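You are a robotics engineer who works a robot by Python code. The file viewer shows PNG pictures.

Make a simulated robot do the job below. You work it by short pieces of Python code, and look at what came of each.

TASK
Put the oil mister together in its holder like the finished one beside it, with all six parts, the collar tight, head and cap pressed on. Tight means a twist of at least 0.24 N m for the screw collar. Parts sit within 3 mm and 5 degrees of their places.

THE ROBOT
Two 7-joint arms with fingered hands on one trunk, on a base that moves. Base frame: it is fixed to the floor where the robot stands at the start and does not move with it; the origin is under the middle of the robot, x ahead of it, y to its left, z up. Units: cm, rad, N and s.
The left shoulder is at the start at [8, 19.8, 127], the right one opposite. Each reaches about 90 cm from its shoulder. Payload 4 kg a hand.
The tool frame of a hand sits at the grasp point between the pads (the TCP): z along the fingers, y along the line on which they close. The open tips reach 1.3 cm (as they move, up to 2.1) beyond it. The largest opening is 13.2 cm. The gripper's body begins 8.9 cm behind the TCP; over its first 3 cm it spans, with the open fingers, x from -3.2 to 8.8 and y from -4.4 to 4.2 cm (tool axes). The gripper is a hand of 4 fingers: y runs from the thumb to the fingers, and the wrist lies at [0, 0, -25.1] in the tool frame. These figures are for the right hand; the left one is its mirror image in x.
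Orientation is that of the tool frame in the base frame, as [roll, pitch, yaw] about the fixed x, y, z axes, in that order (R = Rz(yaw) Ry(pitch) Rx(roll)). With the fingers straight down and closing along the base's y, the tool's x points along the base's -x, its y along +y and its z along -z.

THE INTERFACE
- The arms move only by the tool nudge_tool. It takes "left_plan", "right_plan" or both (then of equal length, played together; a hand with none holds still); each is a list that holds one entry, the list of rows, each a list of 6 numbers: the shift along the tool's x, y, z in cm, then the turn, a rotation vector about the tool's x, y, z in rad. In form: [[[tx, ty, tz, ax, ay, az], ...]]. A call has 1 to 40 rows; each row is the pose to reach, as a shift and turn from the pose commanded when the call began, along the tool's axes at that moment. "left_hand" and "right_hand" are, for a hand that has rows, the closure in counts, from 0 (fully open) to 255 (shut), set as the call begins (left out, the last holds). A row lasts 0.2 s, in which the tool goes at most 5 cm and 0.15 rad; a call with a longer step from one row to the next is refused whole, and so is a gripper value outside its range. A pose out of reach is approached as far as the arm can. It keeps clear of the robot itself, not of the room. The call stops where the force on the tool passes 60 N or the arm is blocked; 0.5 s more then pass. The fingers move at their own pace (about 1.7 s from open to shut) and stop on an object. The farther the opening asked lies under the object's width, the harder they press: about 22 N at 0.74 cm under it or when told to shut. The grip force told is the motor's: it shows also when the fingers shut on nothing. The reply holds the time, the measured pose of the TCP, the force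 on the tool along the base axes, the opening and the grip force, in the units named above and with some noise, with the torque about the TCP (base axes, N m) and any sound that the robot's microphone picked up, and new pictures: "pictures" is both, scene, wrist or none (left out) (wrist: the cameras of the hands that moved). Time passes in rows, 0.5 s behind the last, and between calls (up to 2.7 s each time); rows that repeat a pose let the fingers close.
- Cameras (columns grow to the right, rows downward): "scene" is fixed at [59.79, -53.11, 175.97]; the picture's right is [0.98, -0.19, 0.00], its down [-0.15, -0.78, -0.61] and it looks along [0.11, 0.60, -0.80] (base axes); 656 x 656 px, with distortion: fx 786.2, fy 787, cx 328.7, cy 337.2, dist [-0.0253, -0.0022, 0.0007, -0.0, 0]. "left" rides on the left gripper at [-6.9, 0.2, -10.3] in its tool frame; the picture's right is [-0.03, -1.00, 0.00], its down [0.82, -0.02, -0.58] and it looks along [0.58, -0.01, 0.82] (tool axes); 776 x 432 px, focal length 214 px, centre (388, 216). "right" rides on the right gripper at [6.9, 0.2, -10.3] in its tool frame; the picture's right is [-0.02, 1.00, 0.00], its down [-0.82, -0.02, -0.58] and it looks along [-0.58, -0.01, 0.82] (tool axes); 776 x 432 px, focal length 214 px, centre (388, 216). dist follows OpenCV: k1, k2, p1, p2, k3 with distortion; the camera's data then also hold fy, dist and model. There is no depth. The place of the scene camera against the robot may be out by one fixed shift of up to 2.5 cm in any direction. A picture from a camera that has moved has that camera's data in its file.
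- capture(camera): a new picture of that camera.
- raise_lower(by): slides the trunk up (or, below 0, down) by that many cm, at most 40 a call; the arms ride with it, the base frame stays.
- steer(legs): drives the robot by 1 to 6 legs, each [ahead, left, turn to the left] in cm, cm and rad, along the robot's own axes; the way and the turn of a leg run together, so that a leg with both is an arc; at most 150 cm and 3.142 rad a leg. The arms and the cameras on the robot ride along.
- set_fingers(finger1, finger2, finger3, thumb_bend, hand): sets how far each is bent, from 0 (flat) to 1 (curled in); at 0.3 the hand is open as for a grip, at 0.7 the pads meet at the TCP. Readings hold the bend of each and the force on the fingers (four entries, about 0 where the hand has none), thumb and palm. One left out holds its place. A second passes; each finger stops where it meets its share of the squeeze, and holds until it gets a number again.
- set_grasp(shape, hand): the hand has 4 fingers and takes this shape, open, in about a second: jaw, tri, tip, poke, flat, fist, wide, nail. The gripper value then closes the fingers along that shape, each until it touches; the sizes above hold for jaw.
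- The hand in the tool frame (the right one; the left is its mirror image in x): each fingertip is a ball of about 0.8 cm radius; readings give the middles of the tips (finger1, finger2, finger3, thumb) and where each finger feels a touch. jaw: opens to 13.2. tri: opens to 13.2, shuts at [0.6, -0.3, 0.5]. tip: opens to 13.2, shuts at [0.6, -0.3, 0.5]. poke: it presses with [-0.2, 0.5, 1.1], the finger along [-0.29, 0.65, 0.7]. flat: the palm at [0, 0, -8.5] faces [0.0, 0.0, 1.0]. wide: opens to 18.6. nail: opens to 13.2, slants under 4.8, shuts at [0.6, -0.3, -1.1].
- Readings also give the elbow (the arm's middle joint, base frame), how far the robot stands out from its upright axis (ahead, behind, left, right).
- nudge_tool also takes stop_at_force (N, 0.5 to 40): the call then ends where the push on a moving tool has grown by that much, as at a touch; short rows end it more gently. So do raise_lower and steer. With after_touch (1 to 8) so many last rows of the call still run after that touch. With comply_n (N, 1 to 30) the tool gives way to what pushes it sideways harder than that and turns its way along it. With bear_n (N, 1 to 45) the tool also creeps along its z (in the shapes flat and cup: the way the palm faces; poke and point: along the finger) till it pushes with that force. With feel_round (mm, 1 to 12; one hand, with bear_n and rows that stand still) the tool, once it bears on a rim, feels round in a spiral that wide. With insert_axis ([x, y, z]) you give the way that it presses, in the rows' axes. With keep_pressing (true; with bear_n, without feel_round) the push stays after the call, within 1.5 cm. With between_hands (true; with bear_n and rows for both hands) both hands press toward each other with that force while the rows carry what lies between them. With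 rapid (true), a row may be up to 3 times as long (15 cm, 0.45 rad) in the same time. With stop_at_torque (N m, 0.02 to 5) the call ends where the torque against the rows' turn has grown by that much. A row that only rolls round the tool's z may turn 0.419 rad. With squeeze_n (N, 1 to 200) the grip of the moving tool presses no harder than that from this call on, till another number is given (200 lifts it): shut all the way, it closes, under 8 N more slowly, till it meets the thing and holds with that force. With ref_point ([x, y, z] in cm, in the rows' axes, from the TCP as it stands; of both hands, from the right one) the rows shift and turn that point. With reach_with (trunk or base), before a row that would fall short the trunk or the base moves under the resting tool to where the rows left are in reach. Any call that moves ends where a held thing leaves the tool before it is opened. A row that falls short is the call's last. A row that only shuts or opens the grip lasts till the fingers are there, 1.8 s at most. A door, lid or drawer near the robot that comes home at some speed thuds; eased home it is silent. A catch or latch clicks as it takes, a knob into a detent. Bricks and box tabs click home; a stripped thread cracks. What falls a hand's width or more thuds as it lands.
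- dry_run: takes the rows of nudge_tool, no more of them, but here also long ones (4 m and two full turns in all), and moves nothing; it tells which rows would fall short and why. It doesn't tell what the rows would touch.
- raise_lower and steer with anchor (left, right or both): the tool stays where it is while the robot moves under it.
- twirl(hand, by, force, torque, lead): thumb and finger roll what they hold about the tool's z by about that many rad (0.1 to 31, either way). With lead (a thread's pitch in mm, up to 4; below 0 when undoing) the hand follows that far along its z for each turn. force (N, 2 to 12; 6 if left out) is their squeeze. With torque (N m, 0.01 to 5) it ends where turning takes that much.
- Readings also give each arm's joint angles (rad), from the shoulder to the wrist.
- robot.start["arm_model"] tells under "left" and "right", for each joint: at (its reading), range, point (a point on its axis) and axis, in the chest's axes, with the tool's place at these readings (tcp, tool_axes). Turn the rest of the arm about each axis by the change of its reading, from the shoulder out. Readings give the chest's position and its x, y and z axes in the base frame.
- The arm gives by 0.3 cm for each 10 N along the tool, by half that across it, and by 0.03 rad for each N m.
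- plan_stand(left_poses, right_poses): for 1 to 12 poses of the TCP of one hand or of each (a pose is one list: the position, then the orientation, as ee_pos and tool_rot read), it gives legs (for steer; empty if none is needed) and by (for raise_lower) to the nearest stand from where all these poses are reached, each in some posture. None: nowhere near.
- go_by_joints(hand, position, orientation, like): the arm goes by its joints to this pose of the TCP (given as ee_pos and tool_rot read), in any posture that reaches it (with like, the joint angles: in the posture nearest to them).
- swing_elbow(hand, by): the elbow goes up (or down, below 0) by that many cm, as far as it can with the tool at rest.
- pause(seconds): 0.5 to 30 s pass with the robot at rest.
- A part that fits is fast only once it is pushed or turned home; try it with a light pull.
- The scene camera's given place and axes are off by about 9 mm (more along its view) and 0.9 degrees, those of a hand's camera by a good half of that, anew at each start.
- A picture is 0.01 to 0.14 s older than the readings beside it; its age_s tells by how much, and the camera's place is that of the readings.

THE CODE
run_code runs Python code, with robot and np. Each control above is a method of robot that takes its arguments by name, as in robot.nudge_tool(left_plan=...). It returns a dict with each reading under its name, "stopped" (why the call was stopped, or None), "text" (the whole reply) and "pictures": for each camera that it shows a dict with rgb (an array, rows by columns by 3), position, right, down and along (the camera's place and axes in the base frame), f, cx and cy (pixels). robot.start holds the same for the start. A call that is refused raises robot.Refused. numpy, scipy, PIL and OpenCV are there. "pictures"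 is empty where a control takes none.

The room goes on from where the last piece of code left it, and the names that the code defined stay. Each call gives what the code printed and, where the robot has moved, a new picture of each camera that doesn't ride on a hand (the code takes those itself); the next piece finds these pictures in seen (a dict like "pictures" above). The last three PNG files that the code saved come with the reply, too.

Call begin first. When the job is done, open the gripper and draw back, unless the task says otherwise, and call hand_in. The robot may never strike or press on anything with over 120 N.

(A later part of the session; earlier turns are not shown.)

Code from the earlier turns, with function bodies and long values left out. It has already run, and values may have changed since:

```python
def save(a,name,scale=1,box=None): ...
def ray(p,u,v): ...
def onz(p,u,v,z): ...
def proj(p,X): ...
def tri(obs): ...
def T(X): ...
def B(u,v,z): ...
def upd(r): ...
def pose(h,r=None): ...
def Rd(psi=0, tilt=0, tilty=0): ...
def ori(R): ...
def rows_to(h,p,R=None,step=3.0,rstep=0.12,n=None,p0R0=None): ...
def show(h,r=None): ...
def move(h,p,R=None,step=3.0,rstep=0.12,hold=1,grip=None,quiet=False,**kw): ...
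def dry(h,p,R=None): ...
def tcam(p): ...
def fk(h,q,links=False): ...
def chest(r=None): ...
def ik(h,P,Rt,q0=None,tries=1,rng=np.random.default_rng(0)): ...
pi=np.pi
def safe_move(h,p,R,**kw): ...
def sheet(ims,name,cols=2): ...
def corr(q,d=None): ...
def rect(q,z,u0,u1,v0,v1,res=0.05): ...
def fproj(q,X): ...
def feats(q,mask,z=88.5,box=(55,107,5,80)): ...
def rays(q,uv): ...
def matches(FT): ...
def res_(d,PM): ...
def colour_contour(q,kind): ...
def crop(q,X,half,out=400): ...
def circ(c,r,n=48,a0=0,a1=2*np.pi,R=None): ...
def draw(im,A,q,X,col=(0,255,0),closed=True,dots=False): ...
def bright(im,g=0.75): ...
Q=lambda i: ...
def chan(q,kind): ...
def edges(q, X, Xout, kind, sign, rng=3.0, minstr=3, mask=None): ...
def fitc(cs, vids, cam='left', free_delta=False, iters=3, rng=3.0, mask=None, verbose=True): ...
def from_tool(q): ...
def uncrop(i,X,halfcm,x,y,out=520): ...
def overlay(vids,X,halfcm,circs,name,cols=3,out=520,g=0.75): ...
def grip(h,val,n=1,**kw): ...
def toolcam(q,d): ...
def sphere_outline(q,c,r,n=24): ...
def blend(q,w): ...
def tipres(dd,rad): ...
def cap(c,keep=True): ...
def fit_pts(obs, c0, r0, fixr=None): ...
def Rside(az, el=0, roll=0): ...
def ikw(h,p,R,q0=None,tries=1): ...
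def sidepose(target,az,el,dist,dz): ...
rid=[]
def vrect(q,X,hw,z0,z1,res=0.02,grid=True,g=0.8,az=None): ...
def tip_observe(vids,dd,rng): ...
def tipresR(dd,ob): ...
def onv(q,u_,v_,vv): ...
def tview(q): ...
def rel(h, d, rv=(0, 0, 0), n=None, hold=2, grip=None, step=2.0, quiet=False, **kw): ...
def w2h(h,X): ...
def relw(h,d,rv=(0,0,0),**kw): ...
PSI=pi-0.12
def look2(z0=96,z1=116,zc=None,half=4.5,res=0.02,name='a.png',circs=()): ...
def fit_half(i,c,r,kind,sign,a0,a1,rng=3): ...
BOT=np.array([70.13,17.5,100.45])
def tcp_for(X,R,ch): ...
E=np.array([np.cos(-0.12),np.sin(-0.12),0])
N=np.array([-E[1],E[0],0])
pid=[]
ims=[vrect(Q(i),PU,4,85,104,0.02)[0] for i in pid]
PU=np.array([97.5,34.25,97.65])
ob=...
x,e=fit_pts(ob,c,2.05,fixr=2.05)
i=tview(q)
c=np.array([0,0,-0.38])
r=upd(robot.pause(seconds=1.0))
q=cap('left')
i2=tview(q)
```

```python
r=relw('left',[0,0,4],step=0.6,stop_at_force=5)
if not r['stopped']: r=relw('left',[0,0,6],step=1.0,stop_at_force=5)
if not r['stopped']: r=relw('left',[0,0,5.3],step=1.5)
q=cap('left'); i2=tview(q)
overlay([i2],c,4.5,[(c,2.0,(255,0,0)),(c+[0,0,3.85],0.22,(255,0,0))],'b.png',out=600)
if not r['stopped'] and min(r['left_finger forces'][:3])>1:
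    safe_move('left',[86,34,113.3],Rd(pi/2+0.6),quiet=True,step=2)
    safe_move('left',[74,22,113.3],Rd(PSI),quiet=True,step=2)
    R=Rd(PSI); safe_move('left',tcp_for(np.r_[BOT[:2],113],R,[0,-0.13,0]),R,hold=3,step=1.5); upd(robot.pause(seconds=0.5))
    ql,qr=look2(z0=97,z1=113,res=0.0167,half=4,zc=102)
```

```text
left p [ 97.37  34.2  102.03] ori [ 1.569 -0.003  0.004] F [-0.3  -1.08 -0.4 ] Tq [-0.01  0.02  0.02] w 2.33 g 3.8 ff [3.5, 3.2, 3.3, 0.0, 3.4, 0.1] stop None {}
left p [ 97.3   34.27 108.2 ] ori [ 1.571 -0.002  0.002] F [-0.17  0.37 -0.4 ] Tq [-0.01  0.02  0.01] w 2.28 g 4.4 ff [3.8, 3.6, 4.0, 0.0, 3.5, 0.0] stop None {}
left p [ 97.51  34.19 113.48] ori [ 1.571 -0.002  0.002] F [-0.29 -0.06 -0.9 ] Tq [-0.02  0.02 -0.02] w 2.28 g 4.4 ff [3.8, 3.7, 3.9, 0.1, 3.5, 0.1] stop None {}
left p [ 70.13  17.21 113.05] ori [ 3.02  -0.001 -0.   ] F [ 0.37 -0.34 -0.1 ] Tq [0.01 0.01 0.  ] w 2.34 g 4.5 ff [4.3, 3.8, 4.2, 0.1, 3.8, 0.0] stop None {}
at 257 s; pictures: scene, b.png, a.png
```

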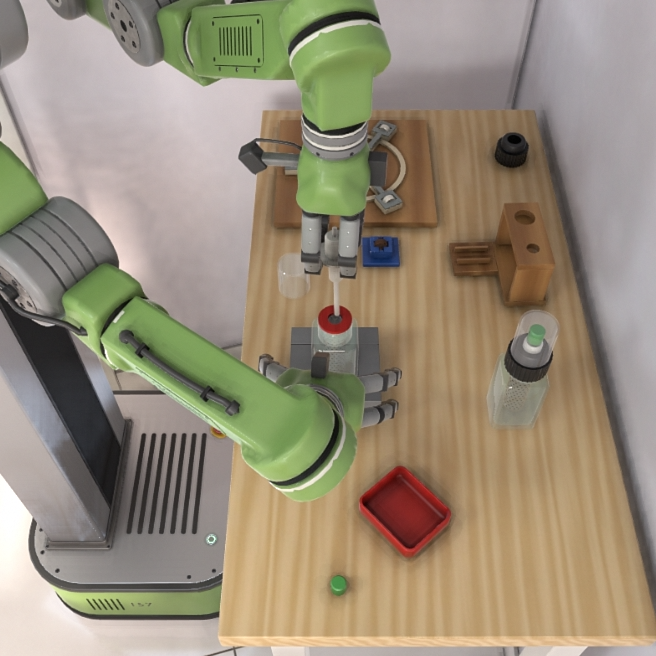

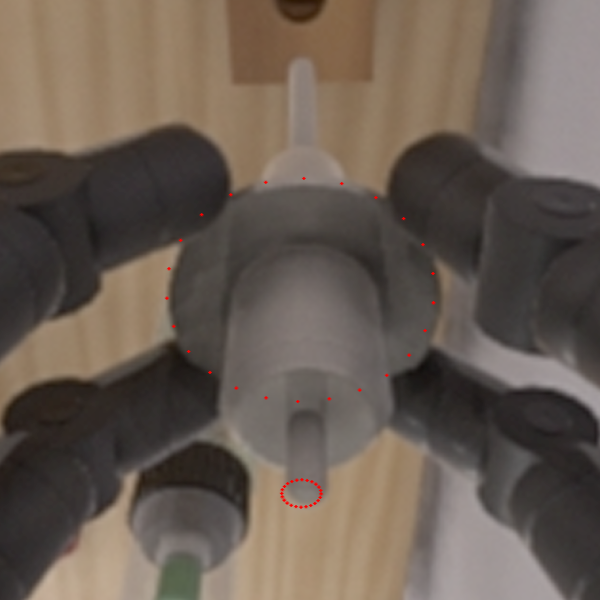

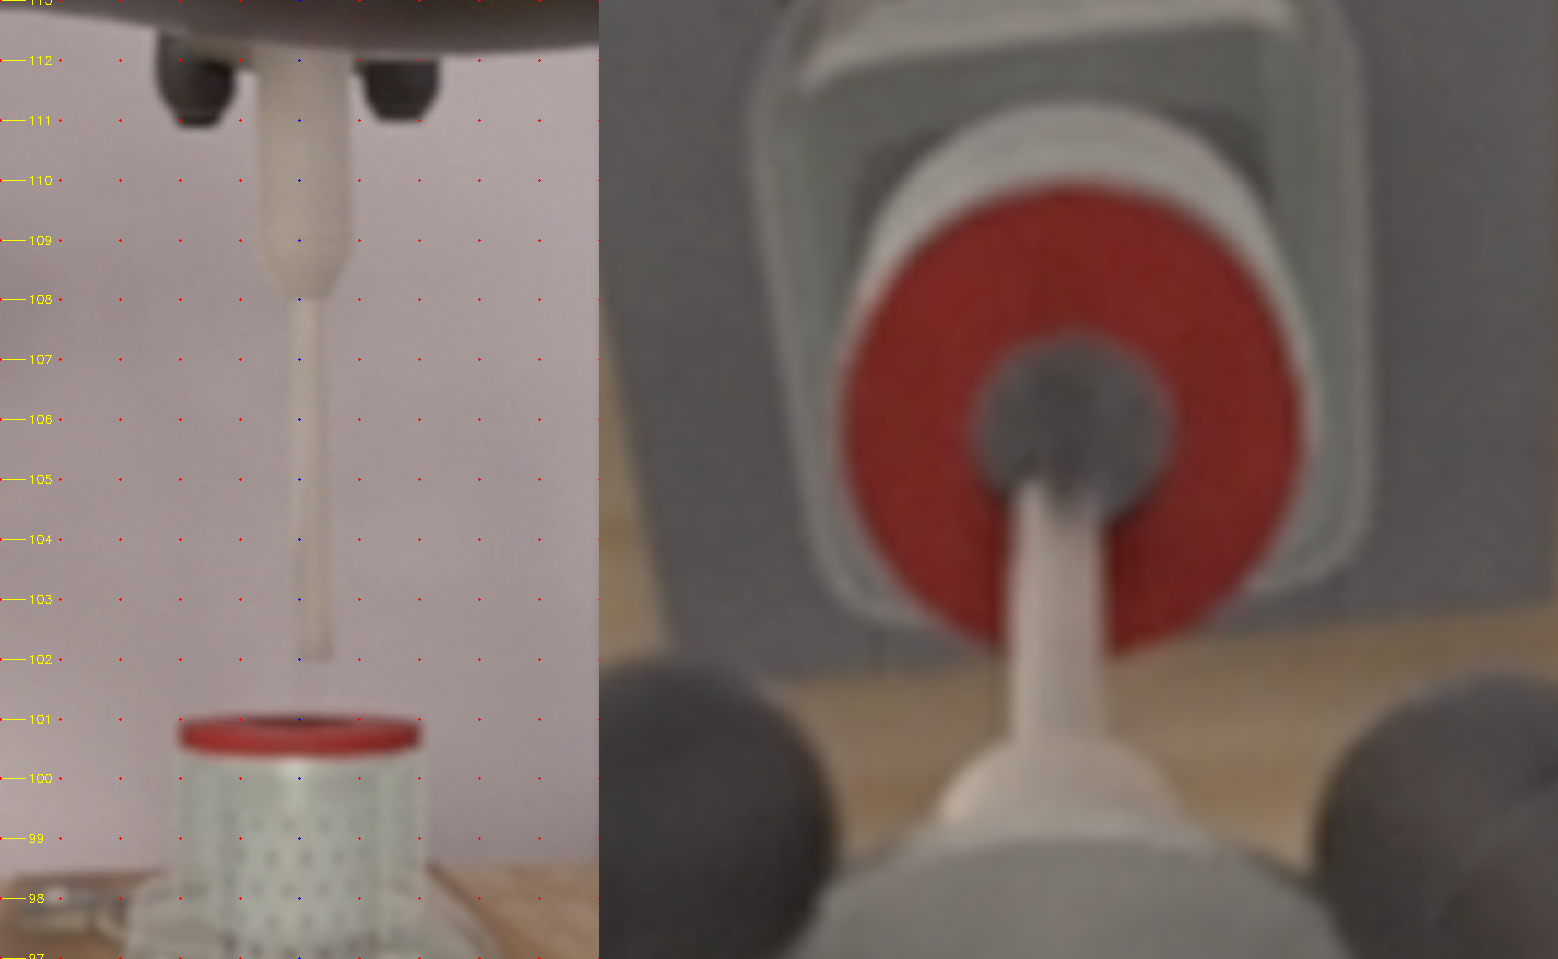

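```python
relw('left',-0.05*E+0.11*N,0.02*N,hold=3)
r=relw('left',[0,0,-6.0],step=0.6,stop_at_force=2.5)
ql,qr=look2(z0=94,z1=110,res=0.0167,half=4,zc=102)
```

```text
left p [ 70.1   17.22 113.  ] ori [ 3.019 -0.019  0.002] F [-0.52  0.61 -0.3 ] Tq [ 0.01 -0.01  0.04] w 2.31 g 4.3 ff [4.3, 3.6, 3.8, 0.0, 4.0, 0.0] stop None {}
left p [ 70.14  17.31 107.  ] ori [ 3.019 -0.019  0.002] F [-0.14 -0.33  0.5 ] Tq [ 0.   -0.01 -0.02] w 2.34 g 3.6 ff [4.1, 3.5, 3.7, 0.1, 3.9, 0.1] stop None {}
at 262 s; pictures: scene, a.png
```

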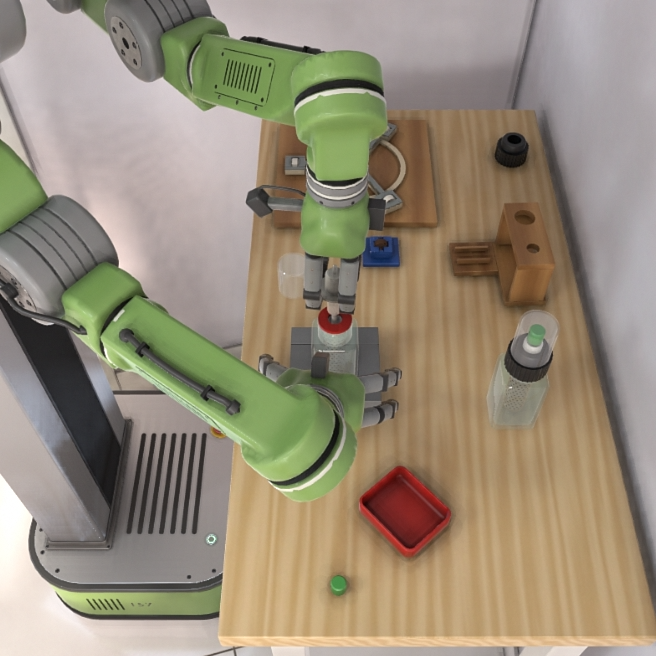

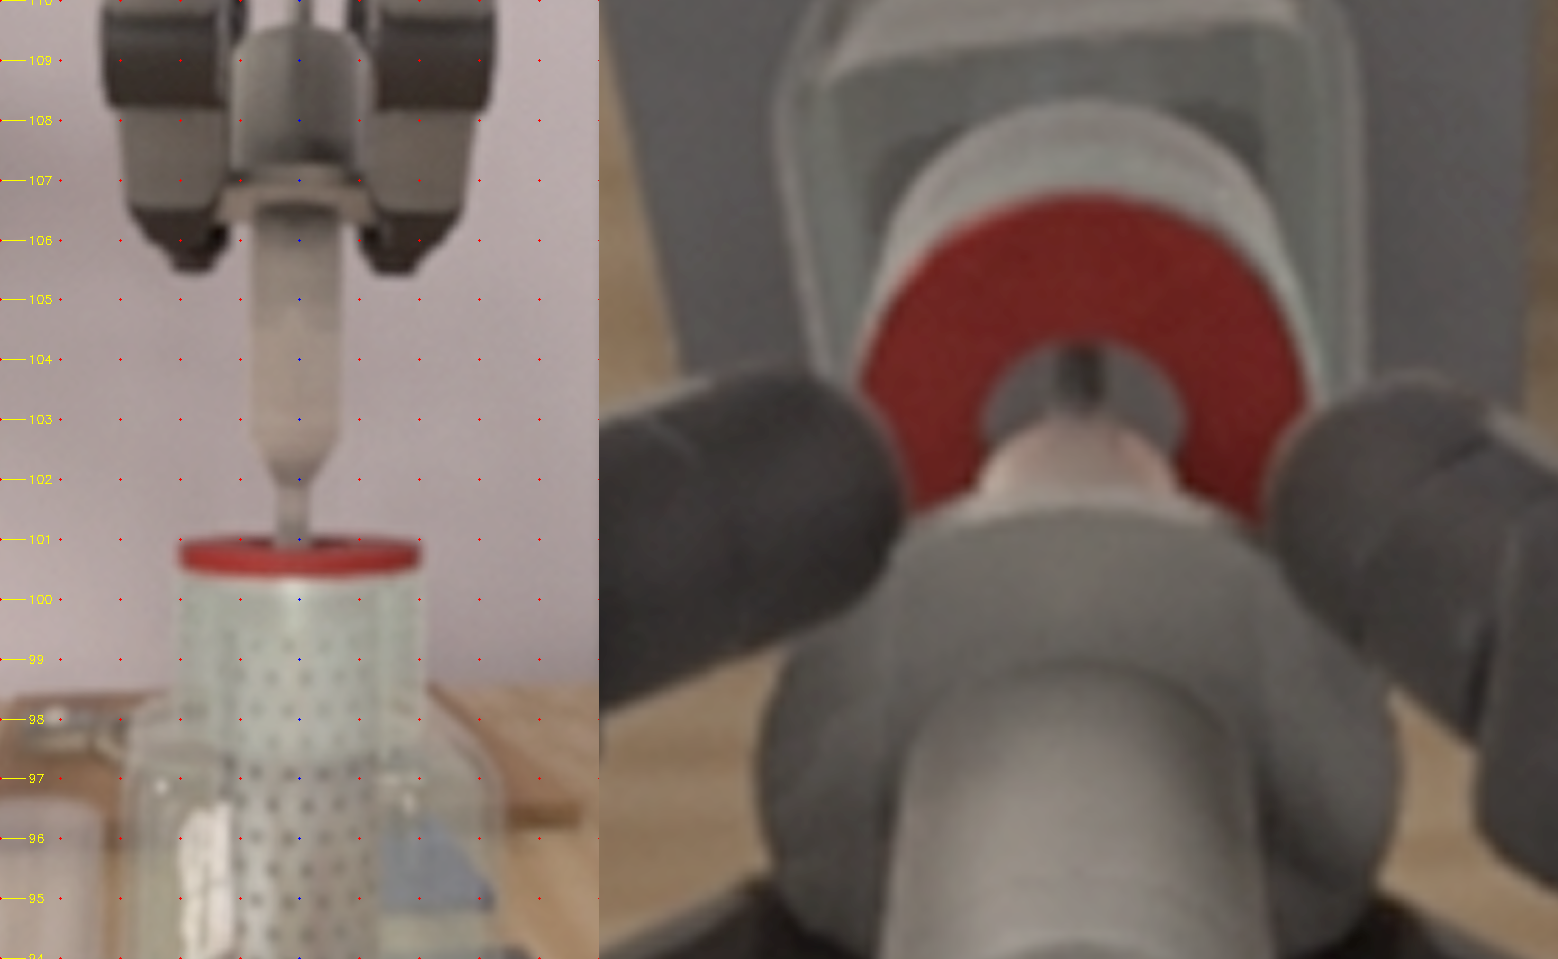

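```python
relw('left',0.05*E+0.04*N,-0.008*N,hold=3,quiet=True)
r=relw('left',[0,0,-4.8],step=0.3,stop_at_force=2.5)
ql,qr=look2(z0=94,z1=108,res=0.0143,half=4,zc=102)
```

```text
left p [ 69.97  17.39 102.27] ori [ 3.019 -0.011  0.004] F [-0.47 -0.19 -0.8 ] Tq [ 0.02 -0.03  0.01] w 2.34 g 3.8 ff [4.2, 3.7, 3.7, 0.1, 4.0, 0.1] stop None {}
at 268 s; pictures: scene, a.png
```

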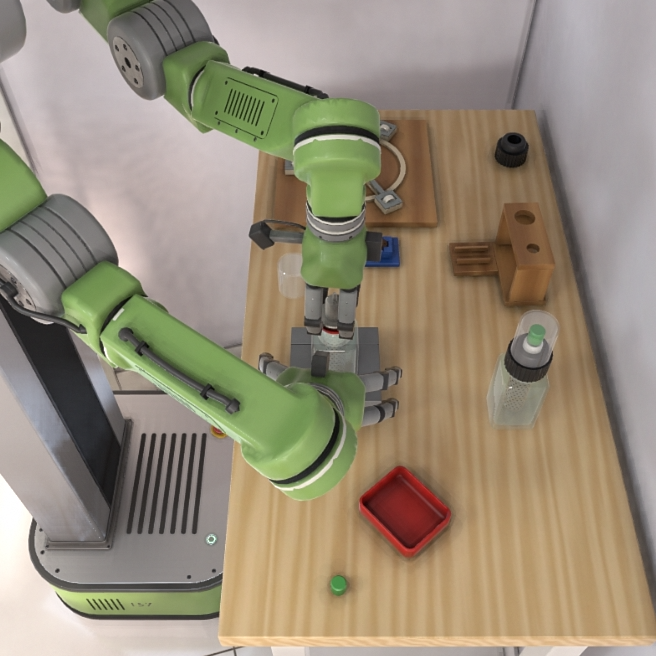

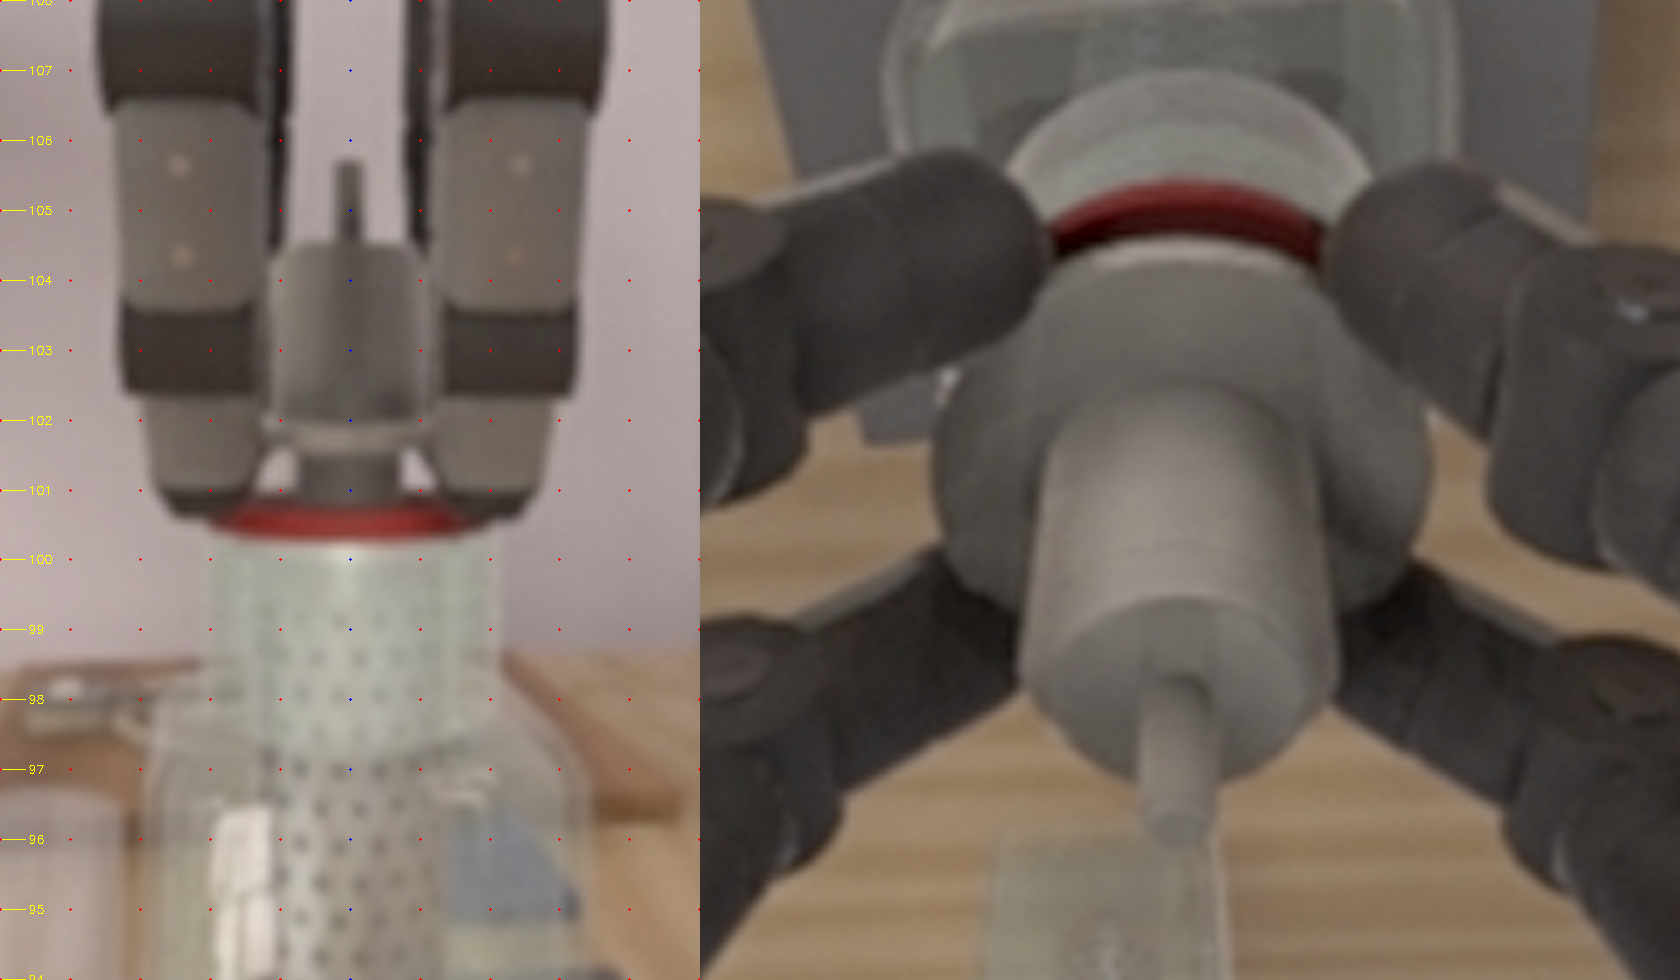

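```python
r=relw('left',0.06*E+[0,0,-0.28],step=0.07,stop_at_force=2.5)
r=grip('left',175,3); show('left')
relw('left',[0,0,6],step=1.0)
ql,qr=look2(z0=94,z1=108,res=0.0143,half=4,zc=102)
```

```text
left p [ 70.25  17.37 101.92] ori [ 3.019 -0.011  0.004] F [-0.51  0.51 -0.6 ] Tq [ 0.02 -0.03  0.  ] w 2.35 g 4.6 ff [4.3, 4.0, 4.0, 0.0, 4.2, 0.1] stop None {}
left p [ 70.25  17.36 101.93] ori [ 3.019 -0.011  0.004] F [-0.33  0.14 -0.4 ] Tq [ 0.01  0.   -0.01] w 4.19 g 0.0 ff [0.0, 0.0, 0.1, 0.0, 0.0, 0.1] stop None {}
left p [ 70.2   17.31 107.92] ori [ 3.019 -0.011  0.004] F [0.29 0.06 0.2 ] Tq [-0.01 -0.01  0.06] w 4.19 g 0.0 ff [0.0, 0.1, 0.0, 0.0, 0.1, 0.0] stop None {}
at 274 s; pictures: scene, a.png
```

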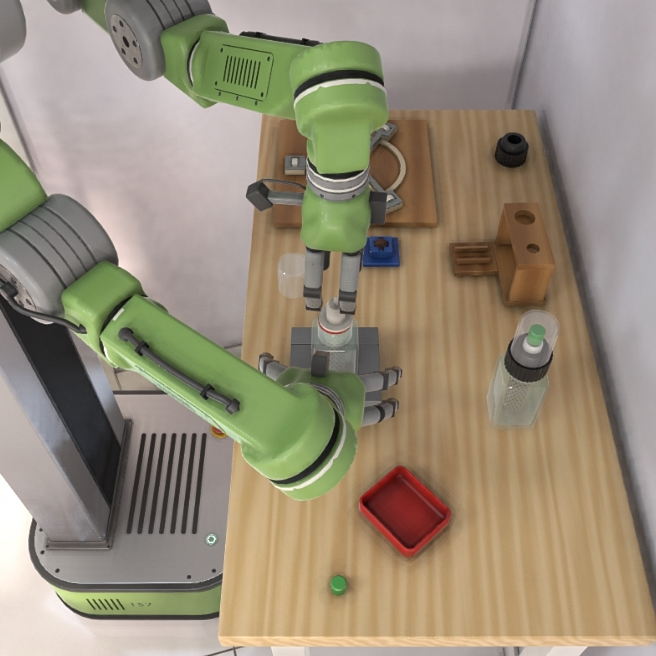

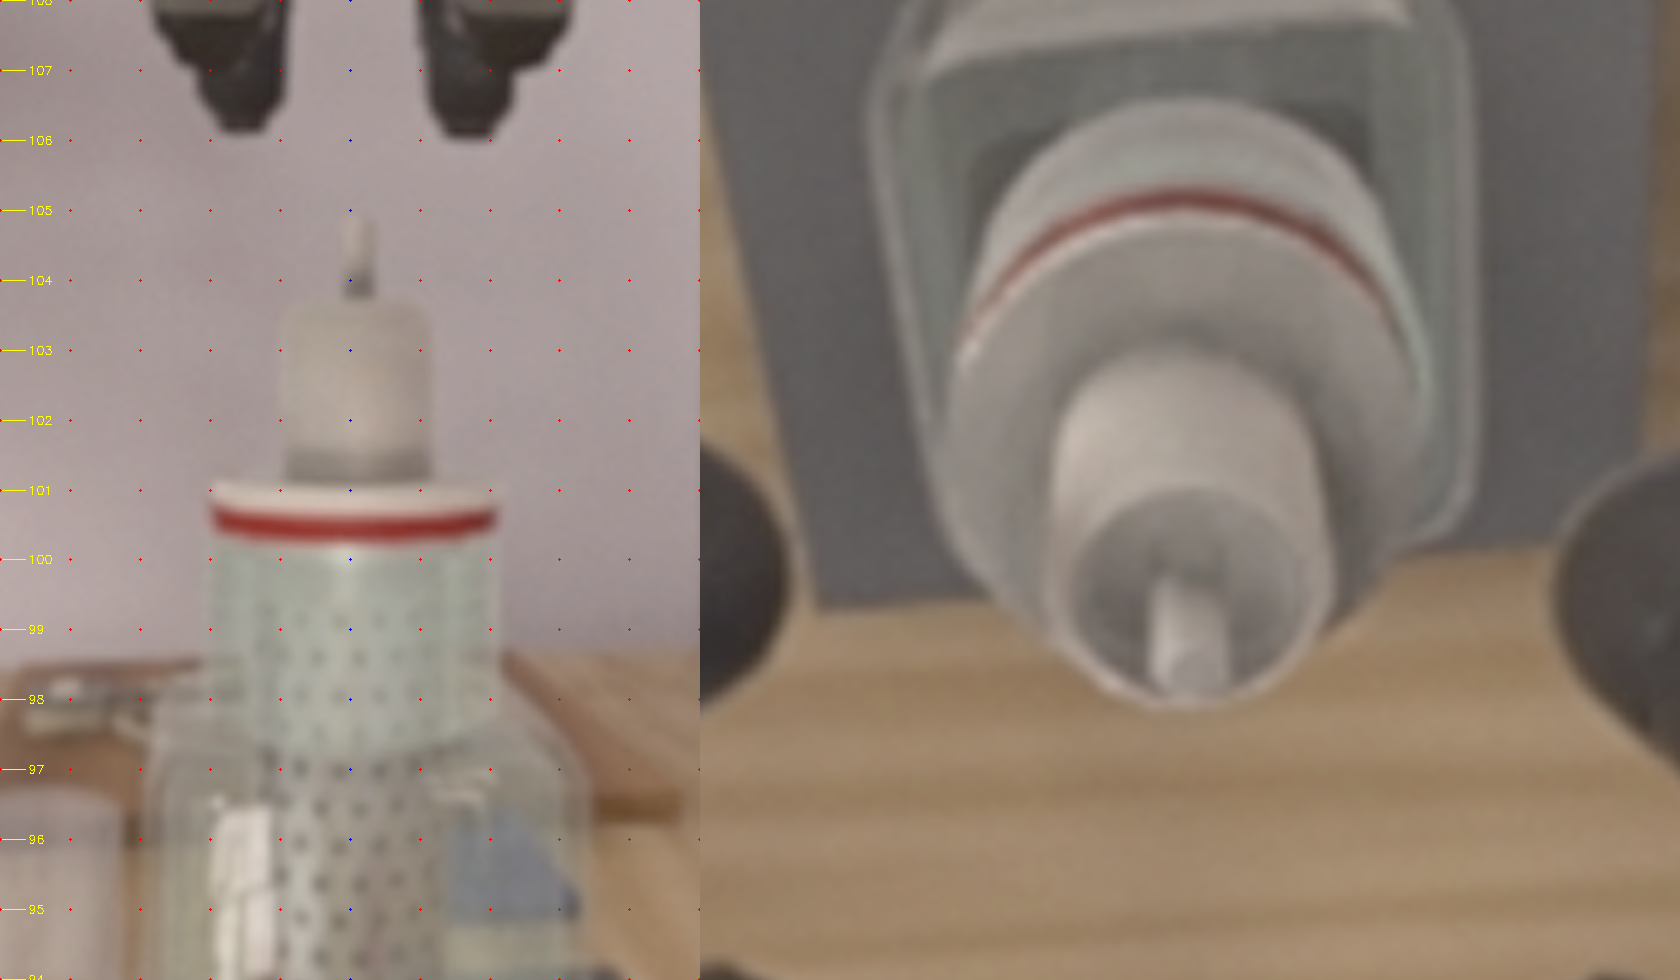

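```python
relw('left',[0,0,2],quiet=True)
safe_move('left',[80,36,110],Rd(pi),quiet=True,grip=130)
safe_move('left',[88,60,100],Rd(pi),quiet=True,hold=3); upd(robot.pause(seconds=0.5)); q1=cap('left')
safe_move('left',[92,63.8,96],Rd(pi),quiet=True,hold=3); upd(robot.pause(seconds=0.5)); q2=cap('left')
COL=np.array([99.9,63.8,90.3])
for z in (95,91,88.5): print(z,dry('left',[99.9,63.8,z],Rd(pi)).split('\n')[0])
# wall corner: vertical line from two far apart views
def azline(q,pts):
    o=q['position']; ds=[ray(q,*p)[1] for p in pts]; d_=np.mean([x[:2]/np.linalg.norm(x[:2]) for x in ds],0); return o[:2],d_/np.linalg.norm(d_)
L=[azline(Q(6),[(600,207),(770,322)]),azline(Q(9),[(1085-776,730-432),(1066-776,775-432)]),azline(Q(10),[(585,1027-864),(770,1235-864)]),azline(Q(rid[-1]),[(775-662/1.5,431-200/1.5),(775-660/1.5,431-300/1.5)]),azline(Q(16),[(655,1175-864),(770,1283-864)])]
A_=sum(np.eye(2)-np.outer(d_,d_) for o,d_ in L); b_=sum((np.eye(2)-np.outer(d_,d_))@o for o,d_ in L); print('wall corner',np.linalg.solve(A_,b_))
sheet([bright(q1['rgb']),bright(q2['rgb'])],'a.png',1)
im=[vrect(corr(q),COL,4,85,93,0.0125,g=0.55)[0] for q in (q1,q2)]; sheet(im,'b.png')
```

```text
95 left hand would fall short: row 2 (row 2: the arm is stretched; short by 1.4 cm and 0.0 rad; the last pose is in reach with the trunk moved by -5.0 cm; with reach_with the robot looks for a place from which the rows are in reach)
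91 left hand would fall short: row 2 (row 2: the arm is stretched; short by 3.0 cm and 0.0 rad; the last pose is in reach with the trunk moved by -10.0 cm; with reach_with the robot looks for a place from which the rows are in reach)
88.5 left hand would fall short: row 2 (row 2: the arm is stretched; short by 4.2 cm and 0.0 rad; the last pose is in reach with the trunk moved by -15.0 cm; with reach_with the robot looks for a place from which the rows are in reach)
wall corner [110.06 103.1 ]
at 282 s; pictures: scene, a.png, b.png
```

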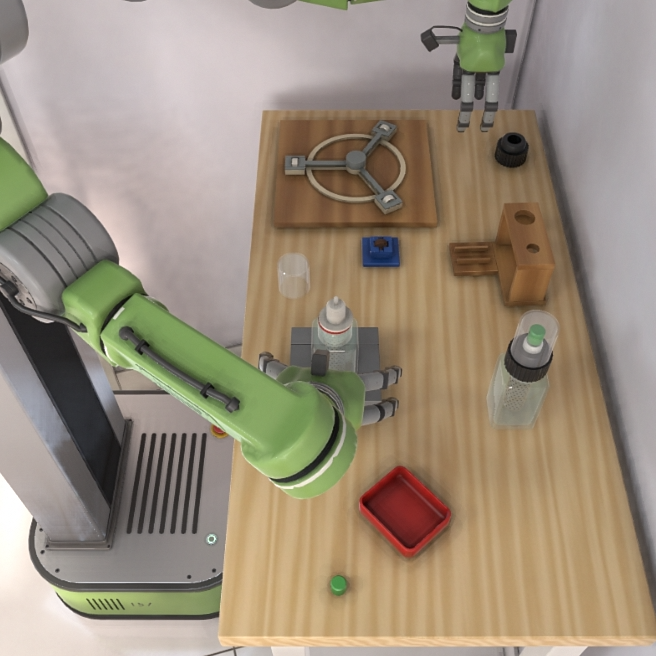

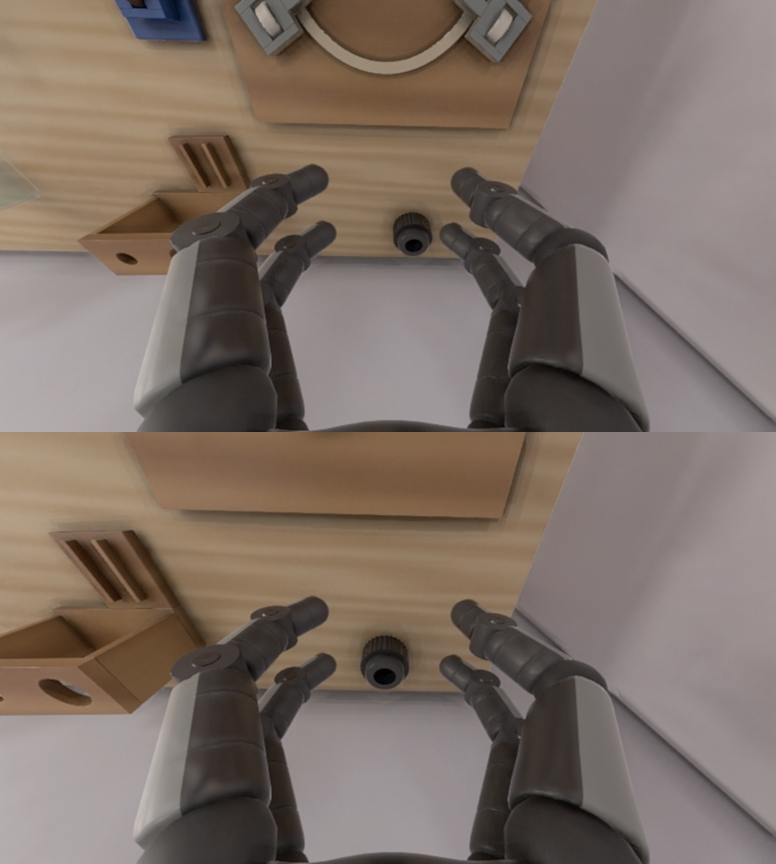

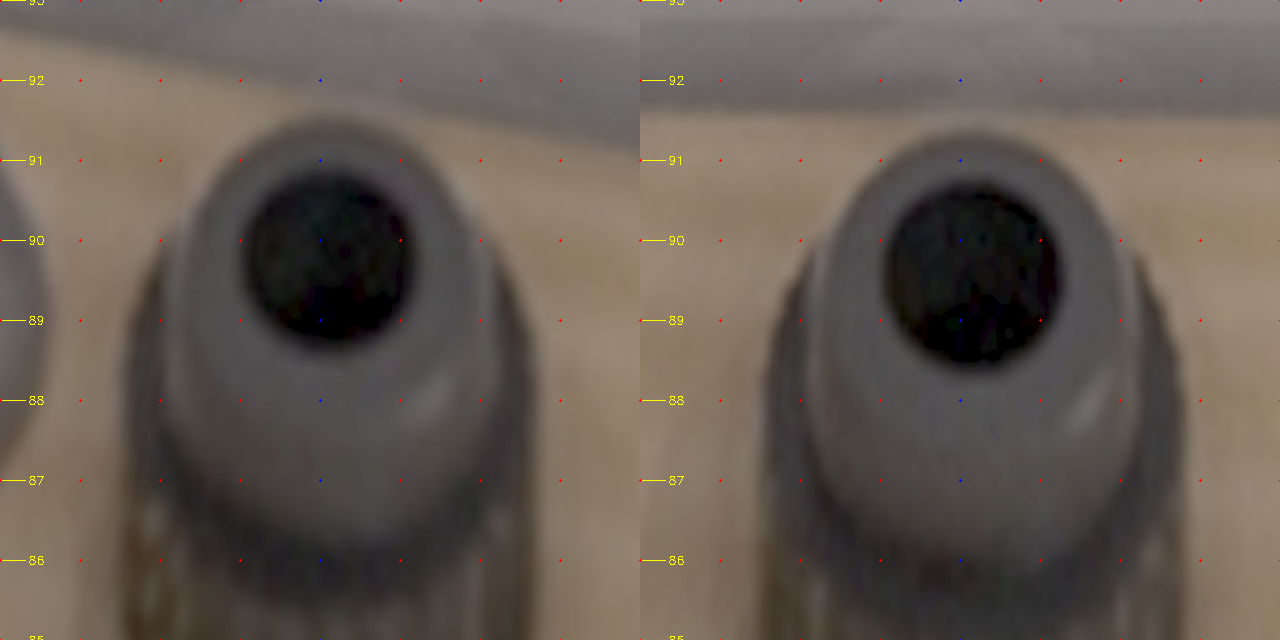

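```python
cc=[dict(name='hole',c=[99.7,63.7,89.9],r=1.12,kind='I',sign=1)]
fitc(cc,[8,10,11,15,q1['id'],q2['id']],rng=3,mask=None)
r=upd(robot.raise_lower(by=-16,anchor='both',stop_at_force=12)); show('left');show('right'); print(chest()[0],T(r['right_elbow']),T(r['left_elbow']))
for z in (95,91,88.2): print(z,dry('left',[99.7,63.7,z],Rd(pi)).split('\n')[0])
```

```text
hole [99.92 63.69 89.72] r 1.130 8:0.15 10:0.31 11:0.22 15:0.25 113:0.33 114:0.58
left p [91.72 63.75 95.84] ori [-3.136  0.    -0.   ] F [-0.16 -0.23 -0.2 ] Tq [0.01 0.   0.  ] w 6.44 g 0.1 ff [0.1, 0.0, 0.1, 0.0, 0.0, 0.0] stop None {}
right p [ 69.39   8.87 100.02] ori [1.445 0.086 0.694] F [ 0.15 -0.28  0.3 ] Tq [-0.    0.01 -0.01] w 13.13 g 0.1 ff [0.1, 0.0, 0.0, 0.0, 0.1, 0.0] stop None {}
[ 31.36  33.02 141.94] [ 42.99  10.6  118.4 ] [ 61.43  57.51 122.91]
95 left hand would fall short: row 2 (row 2: the arm is stretched; short by 0.7 cm and 0.0 rad; the last pose is in reach with the trunk moved by -5.0 cm; with reach_with the robot looks for a place from which the rows are in reach)
91 left hand would fall short: row 2 (row 2: the arm is stretched; short by 2.1 cm and 0.0 rad; the last pose is in reach with the trunk moved by -10.0 cm; with reach_with the robot looks for a place from which the rows are in reach)
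88.2 left hand would fall short: row 2 (row 2: the arm is stretched; short by 3.4 cm and 0.0 rad; the last pose is in reach with the trunk moved by -10.0 cm; with reach_with the robot looks for a place from which the rows are in reach)
at 286 s; pictures: scene
```

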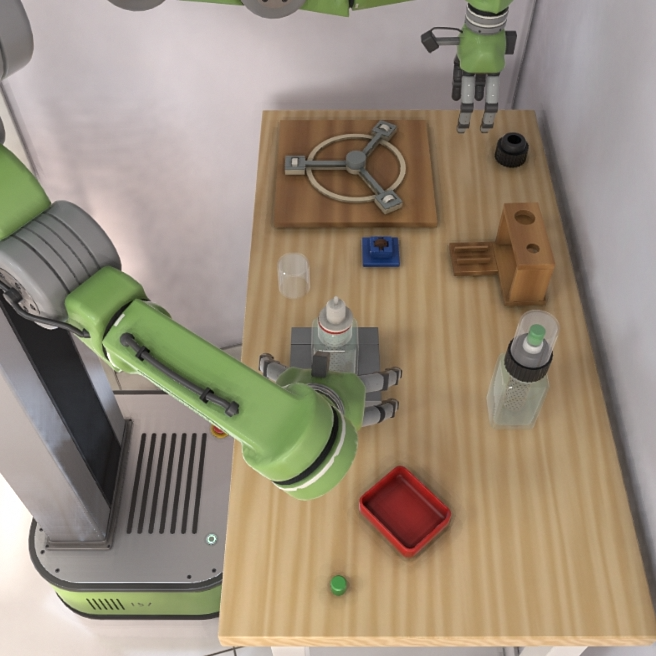

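```python
print(r['stopped']); print(r['text'])
```

```text
None
time: 285.6
left_ee_pos: [102.06, 45.38, 95.84]
left_tool_rot: [-3.142, 0.0, -0.183]
left_force: [-0.2, -0.2, -0.2]
left_wrist_torque: [0.01, 0.0, 0.0]
left_width: 6.44
left_grip_force: 0.1
left_shape: jaw
left_bend: [0.51, 0.51, 0.5, 0.5]
left_finger forces: [0.1, 0.0, 0.1, 0.0, 0.0, 0.0]
left_fingertips: [[-1.78, 3.96, 0.48], [1.86, 3.98, 0.51], [1.85, -4.04, 0.53], [-1.94, -3.93, 0.5]]
left_joint angles: [0.199, 0.384, 0.761, 0.492, 2.48, 2.002, 0.707]
left_elbow: [71.14, 44.94, 122.91]
right_ee_pos: [69.82, -4.32, 100.02]
right_tool_rot: [3.139, 0.774, -1.887]
right_force: [0.1, -0.3, 0.3]
right_wrist_torque: [0.0, 0.01, -0.01]
right_width: 13.13
right_grip_force: 0.1
right_shape: jaw
right_bend: [0.3, 0.3, 0.3, 0.3]
right_finger forces: [0.1, 0.0, 0.0, 0.0, 0.1, 0.0]
right_fingertips: [[1.84, 7.35, 0.51], [-1.81, 7.27, 0.52], [-1.75, -7.38, 0.56], [1.79, -7.41, 0.5]]
right_joint angles: [0.672, -0.607, 1.37, 0.913, 1.885, -2.712, -2.314]
right_elbow: [44.22, 2.33, 118.4]
right hand out of reach, approached as far as the arm can: row 1
trunk travel left (down, up): [-82.8, 1.2]
robot x, y, heading: [36.97, 26.39, -0.178]
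stands out: [67.1, 27.5, 37.6, 47.5]
chest position: [37.01, 26.54, 141.94]
chest axes: [[0.9835, -0.181, -0.0022], [0.181, 0.9835, 0.0], [0.0022, -0.0004, 1.0]]
at 286 s; pictures: none, as the robot has not moved
```

```python
safe_move('right',[72,-2,104],Rside(1.3,-0.9),quiet=True)
safe_move('right',[70,-16,113],Rd(0.3),rstep=0.14)
r=upd(robot.raise_lower(by=-14,anchor='left',stop_at_force=12)); show('left');show('right'); print(chest()[0],T(r['right_elbow']),T(r['left_elbow']))
for z in (95,91,88.2): print(z,dry('left',[99.9,63.7,z],Rd(pi)).split('\n')[0])
```

```text
right p [ 69.94 -15.84 113.33] ori [ 0.293 -0.001 -0.005] F [-0.09  0.49 -1.1 ] Tq [-0.02  0.07  0.02] w 13.13 g 0.0 ff [0.0, 0.0, 0.0, 0.0, 0.0, 0.1] stop None {}
left p [91.82 63.8  95.84] ori [-3.136  0.002 -0.   ] F [ 0.33 -0.65 -0.3 ] Tq [-0.01 -0.01  0.02] w 6.44 g 0.1 ff [0.1, 0.0, 0.0, 0.1, 0.0, 0.0] stop None {}
right p [ 70.22 -15.86 106.16] ori [ 0.293 -0.001 -0.005] F [-0.04 -0.31  0.4 ] Tq [0.04 0.01 0.02] w 13.13 g 0.0 ff [0.0, 0.0, 0.0, 0.0, 0.0, 0.0] stop None {}
[ 31.51  32.99 136.24] [ 49.26   3.87 120.02] [ 61.92  57.7  118.38]
95 every row is in reach
91 every row is in reach
88.2 left hand would fall short: row 2 (row 2: the arm is stretched; short by 1.3 cm and 0.0 rad; the last pose is in reach with the trunk moved by -5.0 cm; with reach_with the robot looks for a place from which the rows are in reach)
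at 296 s; pictures: scene
```

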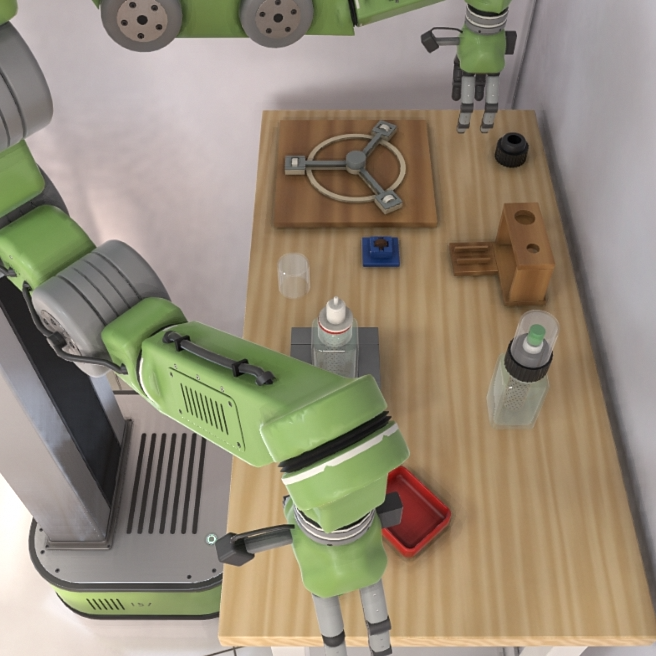

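```python
def extra(r): return [l for l in r['text'].split('\n') if not l.startswith(('left_','right_','chest','robot x','stands','time'))]
print(extra(r))
r=upd(robot.raise_lower(by=-8,anchor='left')); show('left');show('right'); print(chest()[0],extra(r))
for z in (95,91,88.0): print(z,dry('left',[99.9,63.7,z],Rd(pi)).split('\n')[0])
safe_move('left',[99.7,63.7,93],Rd(pi),step=1.0,hold=3,stop_at_force=5); upd(robot.pause(seconds=0.5))
q=cap('left'); i=tview(q); c=w2h('left',[99.92,63.69,89.72])
h_=[dict(name='hole',c=c,r=1.13,kind='I',sign=1,fix={2:c[2]})]; fitc(h_,[i],rng=4); print(c)
c=h_[0]['c']
overlay([i],c-[0,0,1],5,[(c,1.13,(255,0,0)),(c-[0,0,1.25],2.55,(0,255,0)),(c-[0,0,3.85],2.55,(0,255,255))],'b.png',out=900,g=0.6)
```

```text
['right hand out of reach, approached as far as the arm can: row 1', 'trunk travel left (down, up): [-77.2, 6.8]']
left p [91.71 63.79 95.9 ] ori [-3.136  0.002 -0.   ] F [-0.74  0.67  0.5 ] Tq [-0.03 -0.02 -0.01] w 6.44 g 0.1 ff [0.0, 0.0, 0.0, 0.0, 0.0, 0.0] stop None {}
right p [ 70.16 -15.92  98.67] ori [ 0.293 -0.001 -0.005] F [ 0.08 -0.39  0.1 ] Tq [-0.02 -0.02 -0.01] w 13.13 g 0.0 ff [0.1, 0.1, 0.0, 0.0, 0.0, 0.1] stop None {}
[ 31.37  32.93 130.4 ] ['right hand out of reach, approached as far as the arm can: row 1', 'trunk travel left (down, up): [-71.4, 12.6]']
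95 every row is in reach
91 every row is in reach
88.0 every row is in reach
left p [99.7  63.71 93.48] ori [ 3.138 -0.003  0.001] F [-1.04 -0.4  -0.1 ] Tq [ 0.   -0.01  0.  ] w 6.44 g 0.1 ff [0.0, 0.0, 0.0, 0.1, 0.0, 0.1] stop None {}
hole [-0.24  0.09 -3.72] r 1.159 116:0.10
[-0.23  0.02 -3.72]
at 304 s; pictures: scene, b.png
```

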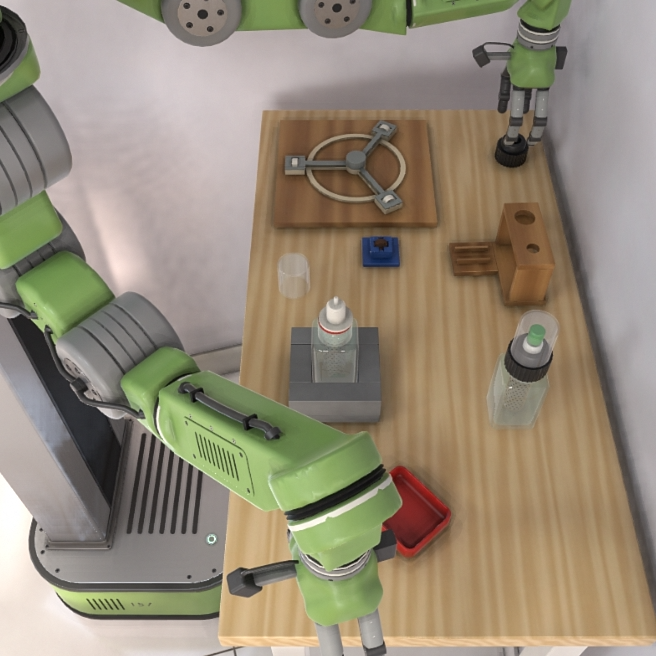

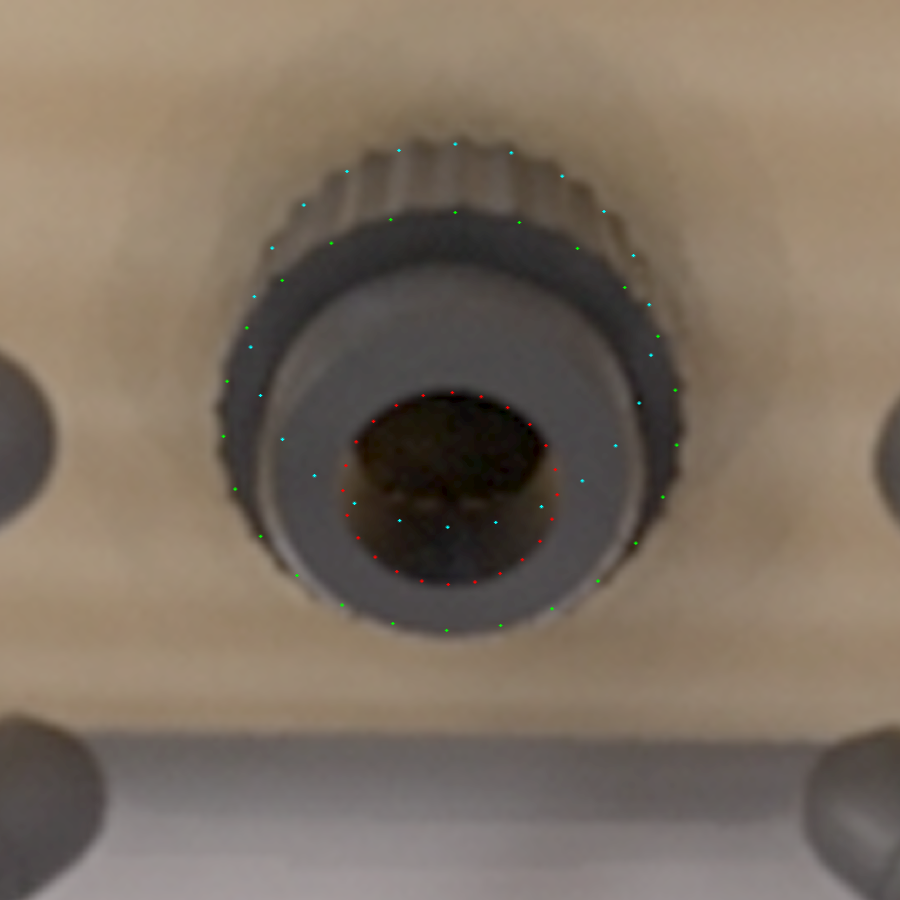

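```python
r=rel('left',[-0.24,0.09,-5.45],step=0.7,stop_at_force=4)
q=cap('left'); i=tview(q); c=np.array([0,0,1.73])
h_=[dict(name='hole',c=c,r=1.15,kind='I',sign=1,fix={2:1.73})]; fitc(h_,[i],rng=5)
if not r['stopped'] and np.linalg.norm(h_[0]['c'][:2])<0.3:
    r=grip('left',255,8,squeeze_n=12); r=upd(robot.pause(seconds=1.0)); show('left'); print(r['left_fingertips'],r.get('left_touch'))
q=cap('left'); i2=tview(q); fitc(h_,[i2],rng=5); c=h_[0]['c']
overlay([i,i2],[0,0,0.5],5,[(c,1.15,(255,0,0)),(c-[0,0,1.25],2.6,(0,255,0)),(c-[0,0,3.85],2.6,(0,255,255))],'b.png',out=800,g=0.6)
```

```text
left p [100.14  63.6   87.85] ori [ 3.138 -0.004  0.001] F [-0.28 -0.66 -0.1 ] Tq [-0.04  0.01  0.03] w 6.44 g 0.0 ff [0.0, 0.1, 0.0, 0.1, 0.0, 0.0] stop None {}
hole [0.02 0.04 1.73] r 1.177 118:0.09
left p [100.14  63.61  87.84] ori [ 3.138 -0.004  0.001] F [0.37 0.17 0.9 ] Tq [ 0.03 -0.   -0.02] w 3.5 g 8.2 ff [8.2, 6.5, 7.2, 0.1, 7.2, 0.1] stop None {}
[[-1.78, 2.54, 0.51], [1.85, 2.48, 0.53], [1.81, -2.39, 0.54], [-1.84, -2.54, 0.51]] [[-1.64, 2.24, 0.53], [1.53, 2.08, 0.49], [1.56, -1.97, 0.5], [-1.58, -2.04, 0.51]]
hole [-0.02  0.03  1.73] r 1.187 120:0.09
at 311 s; pictures: scene, b.png
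```

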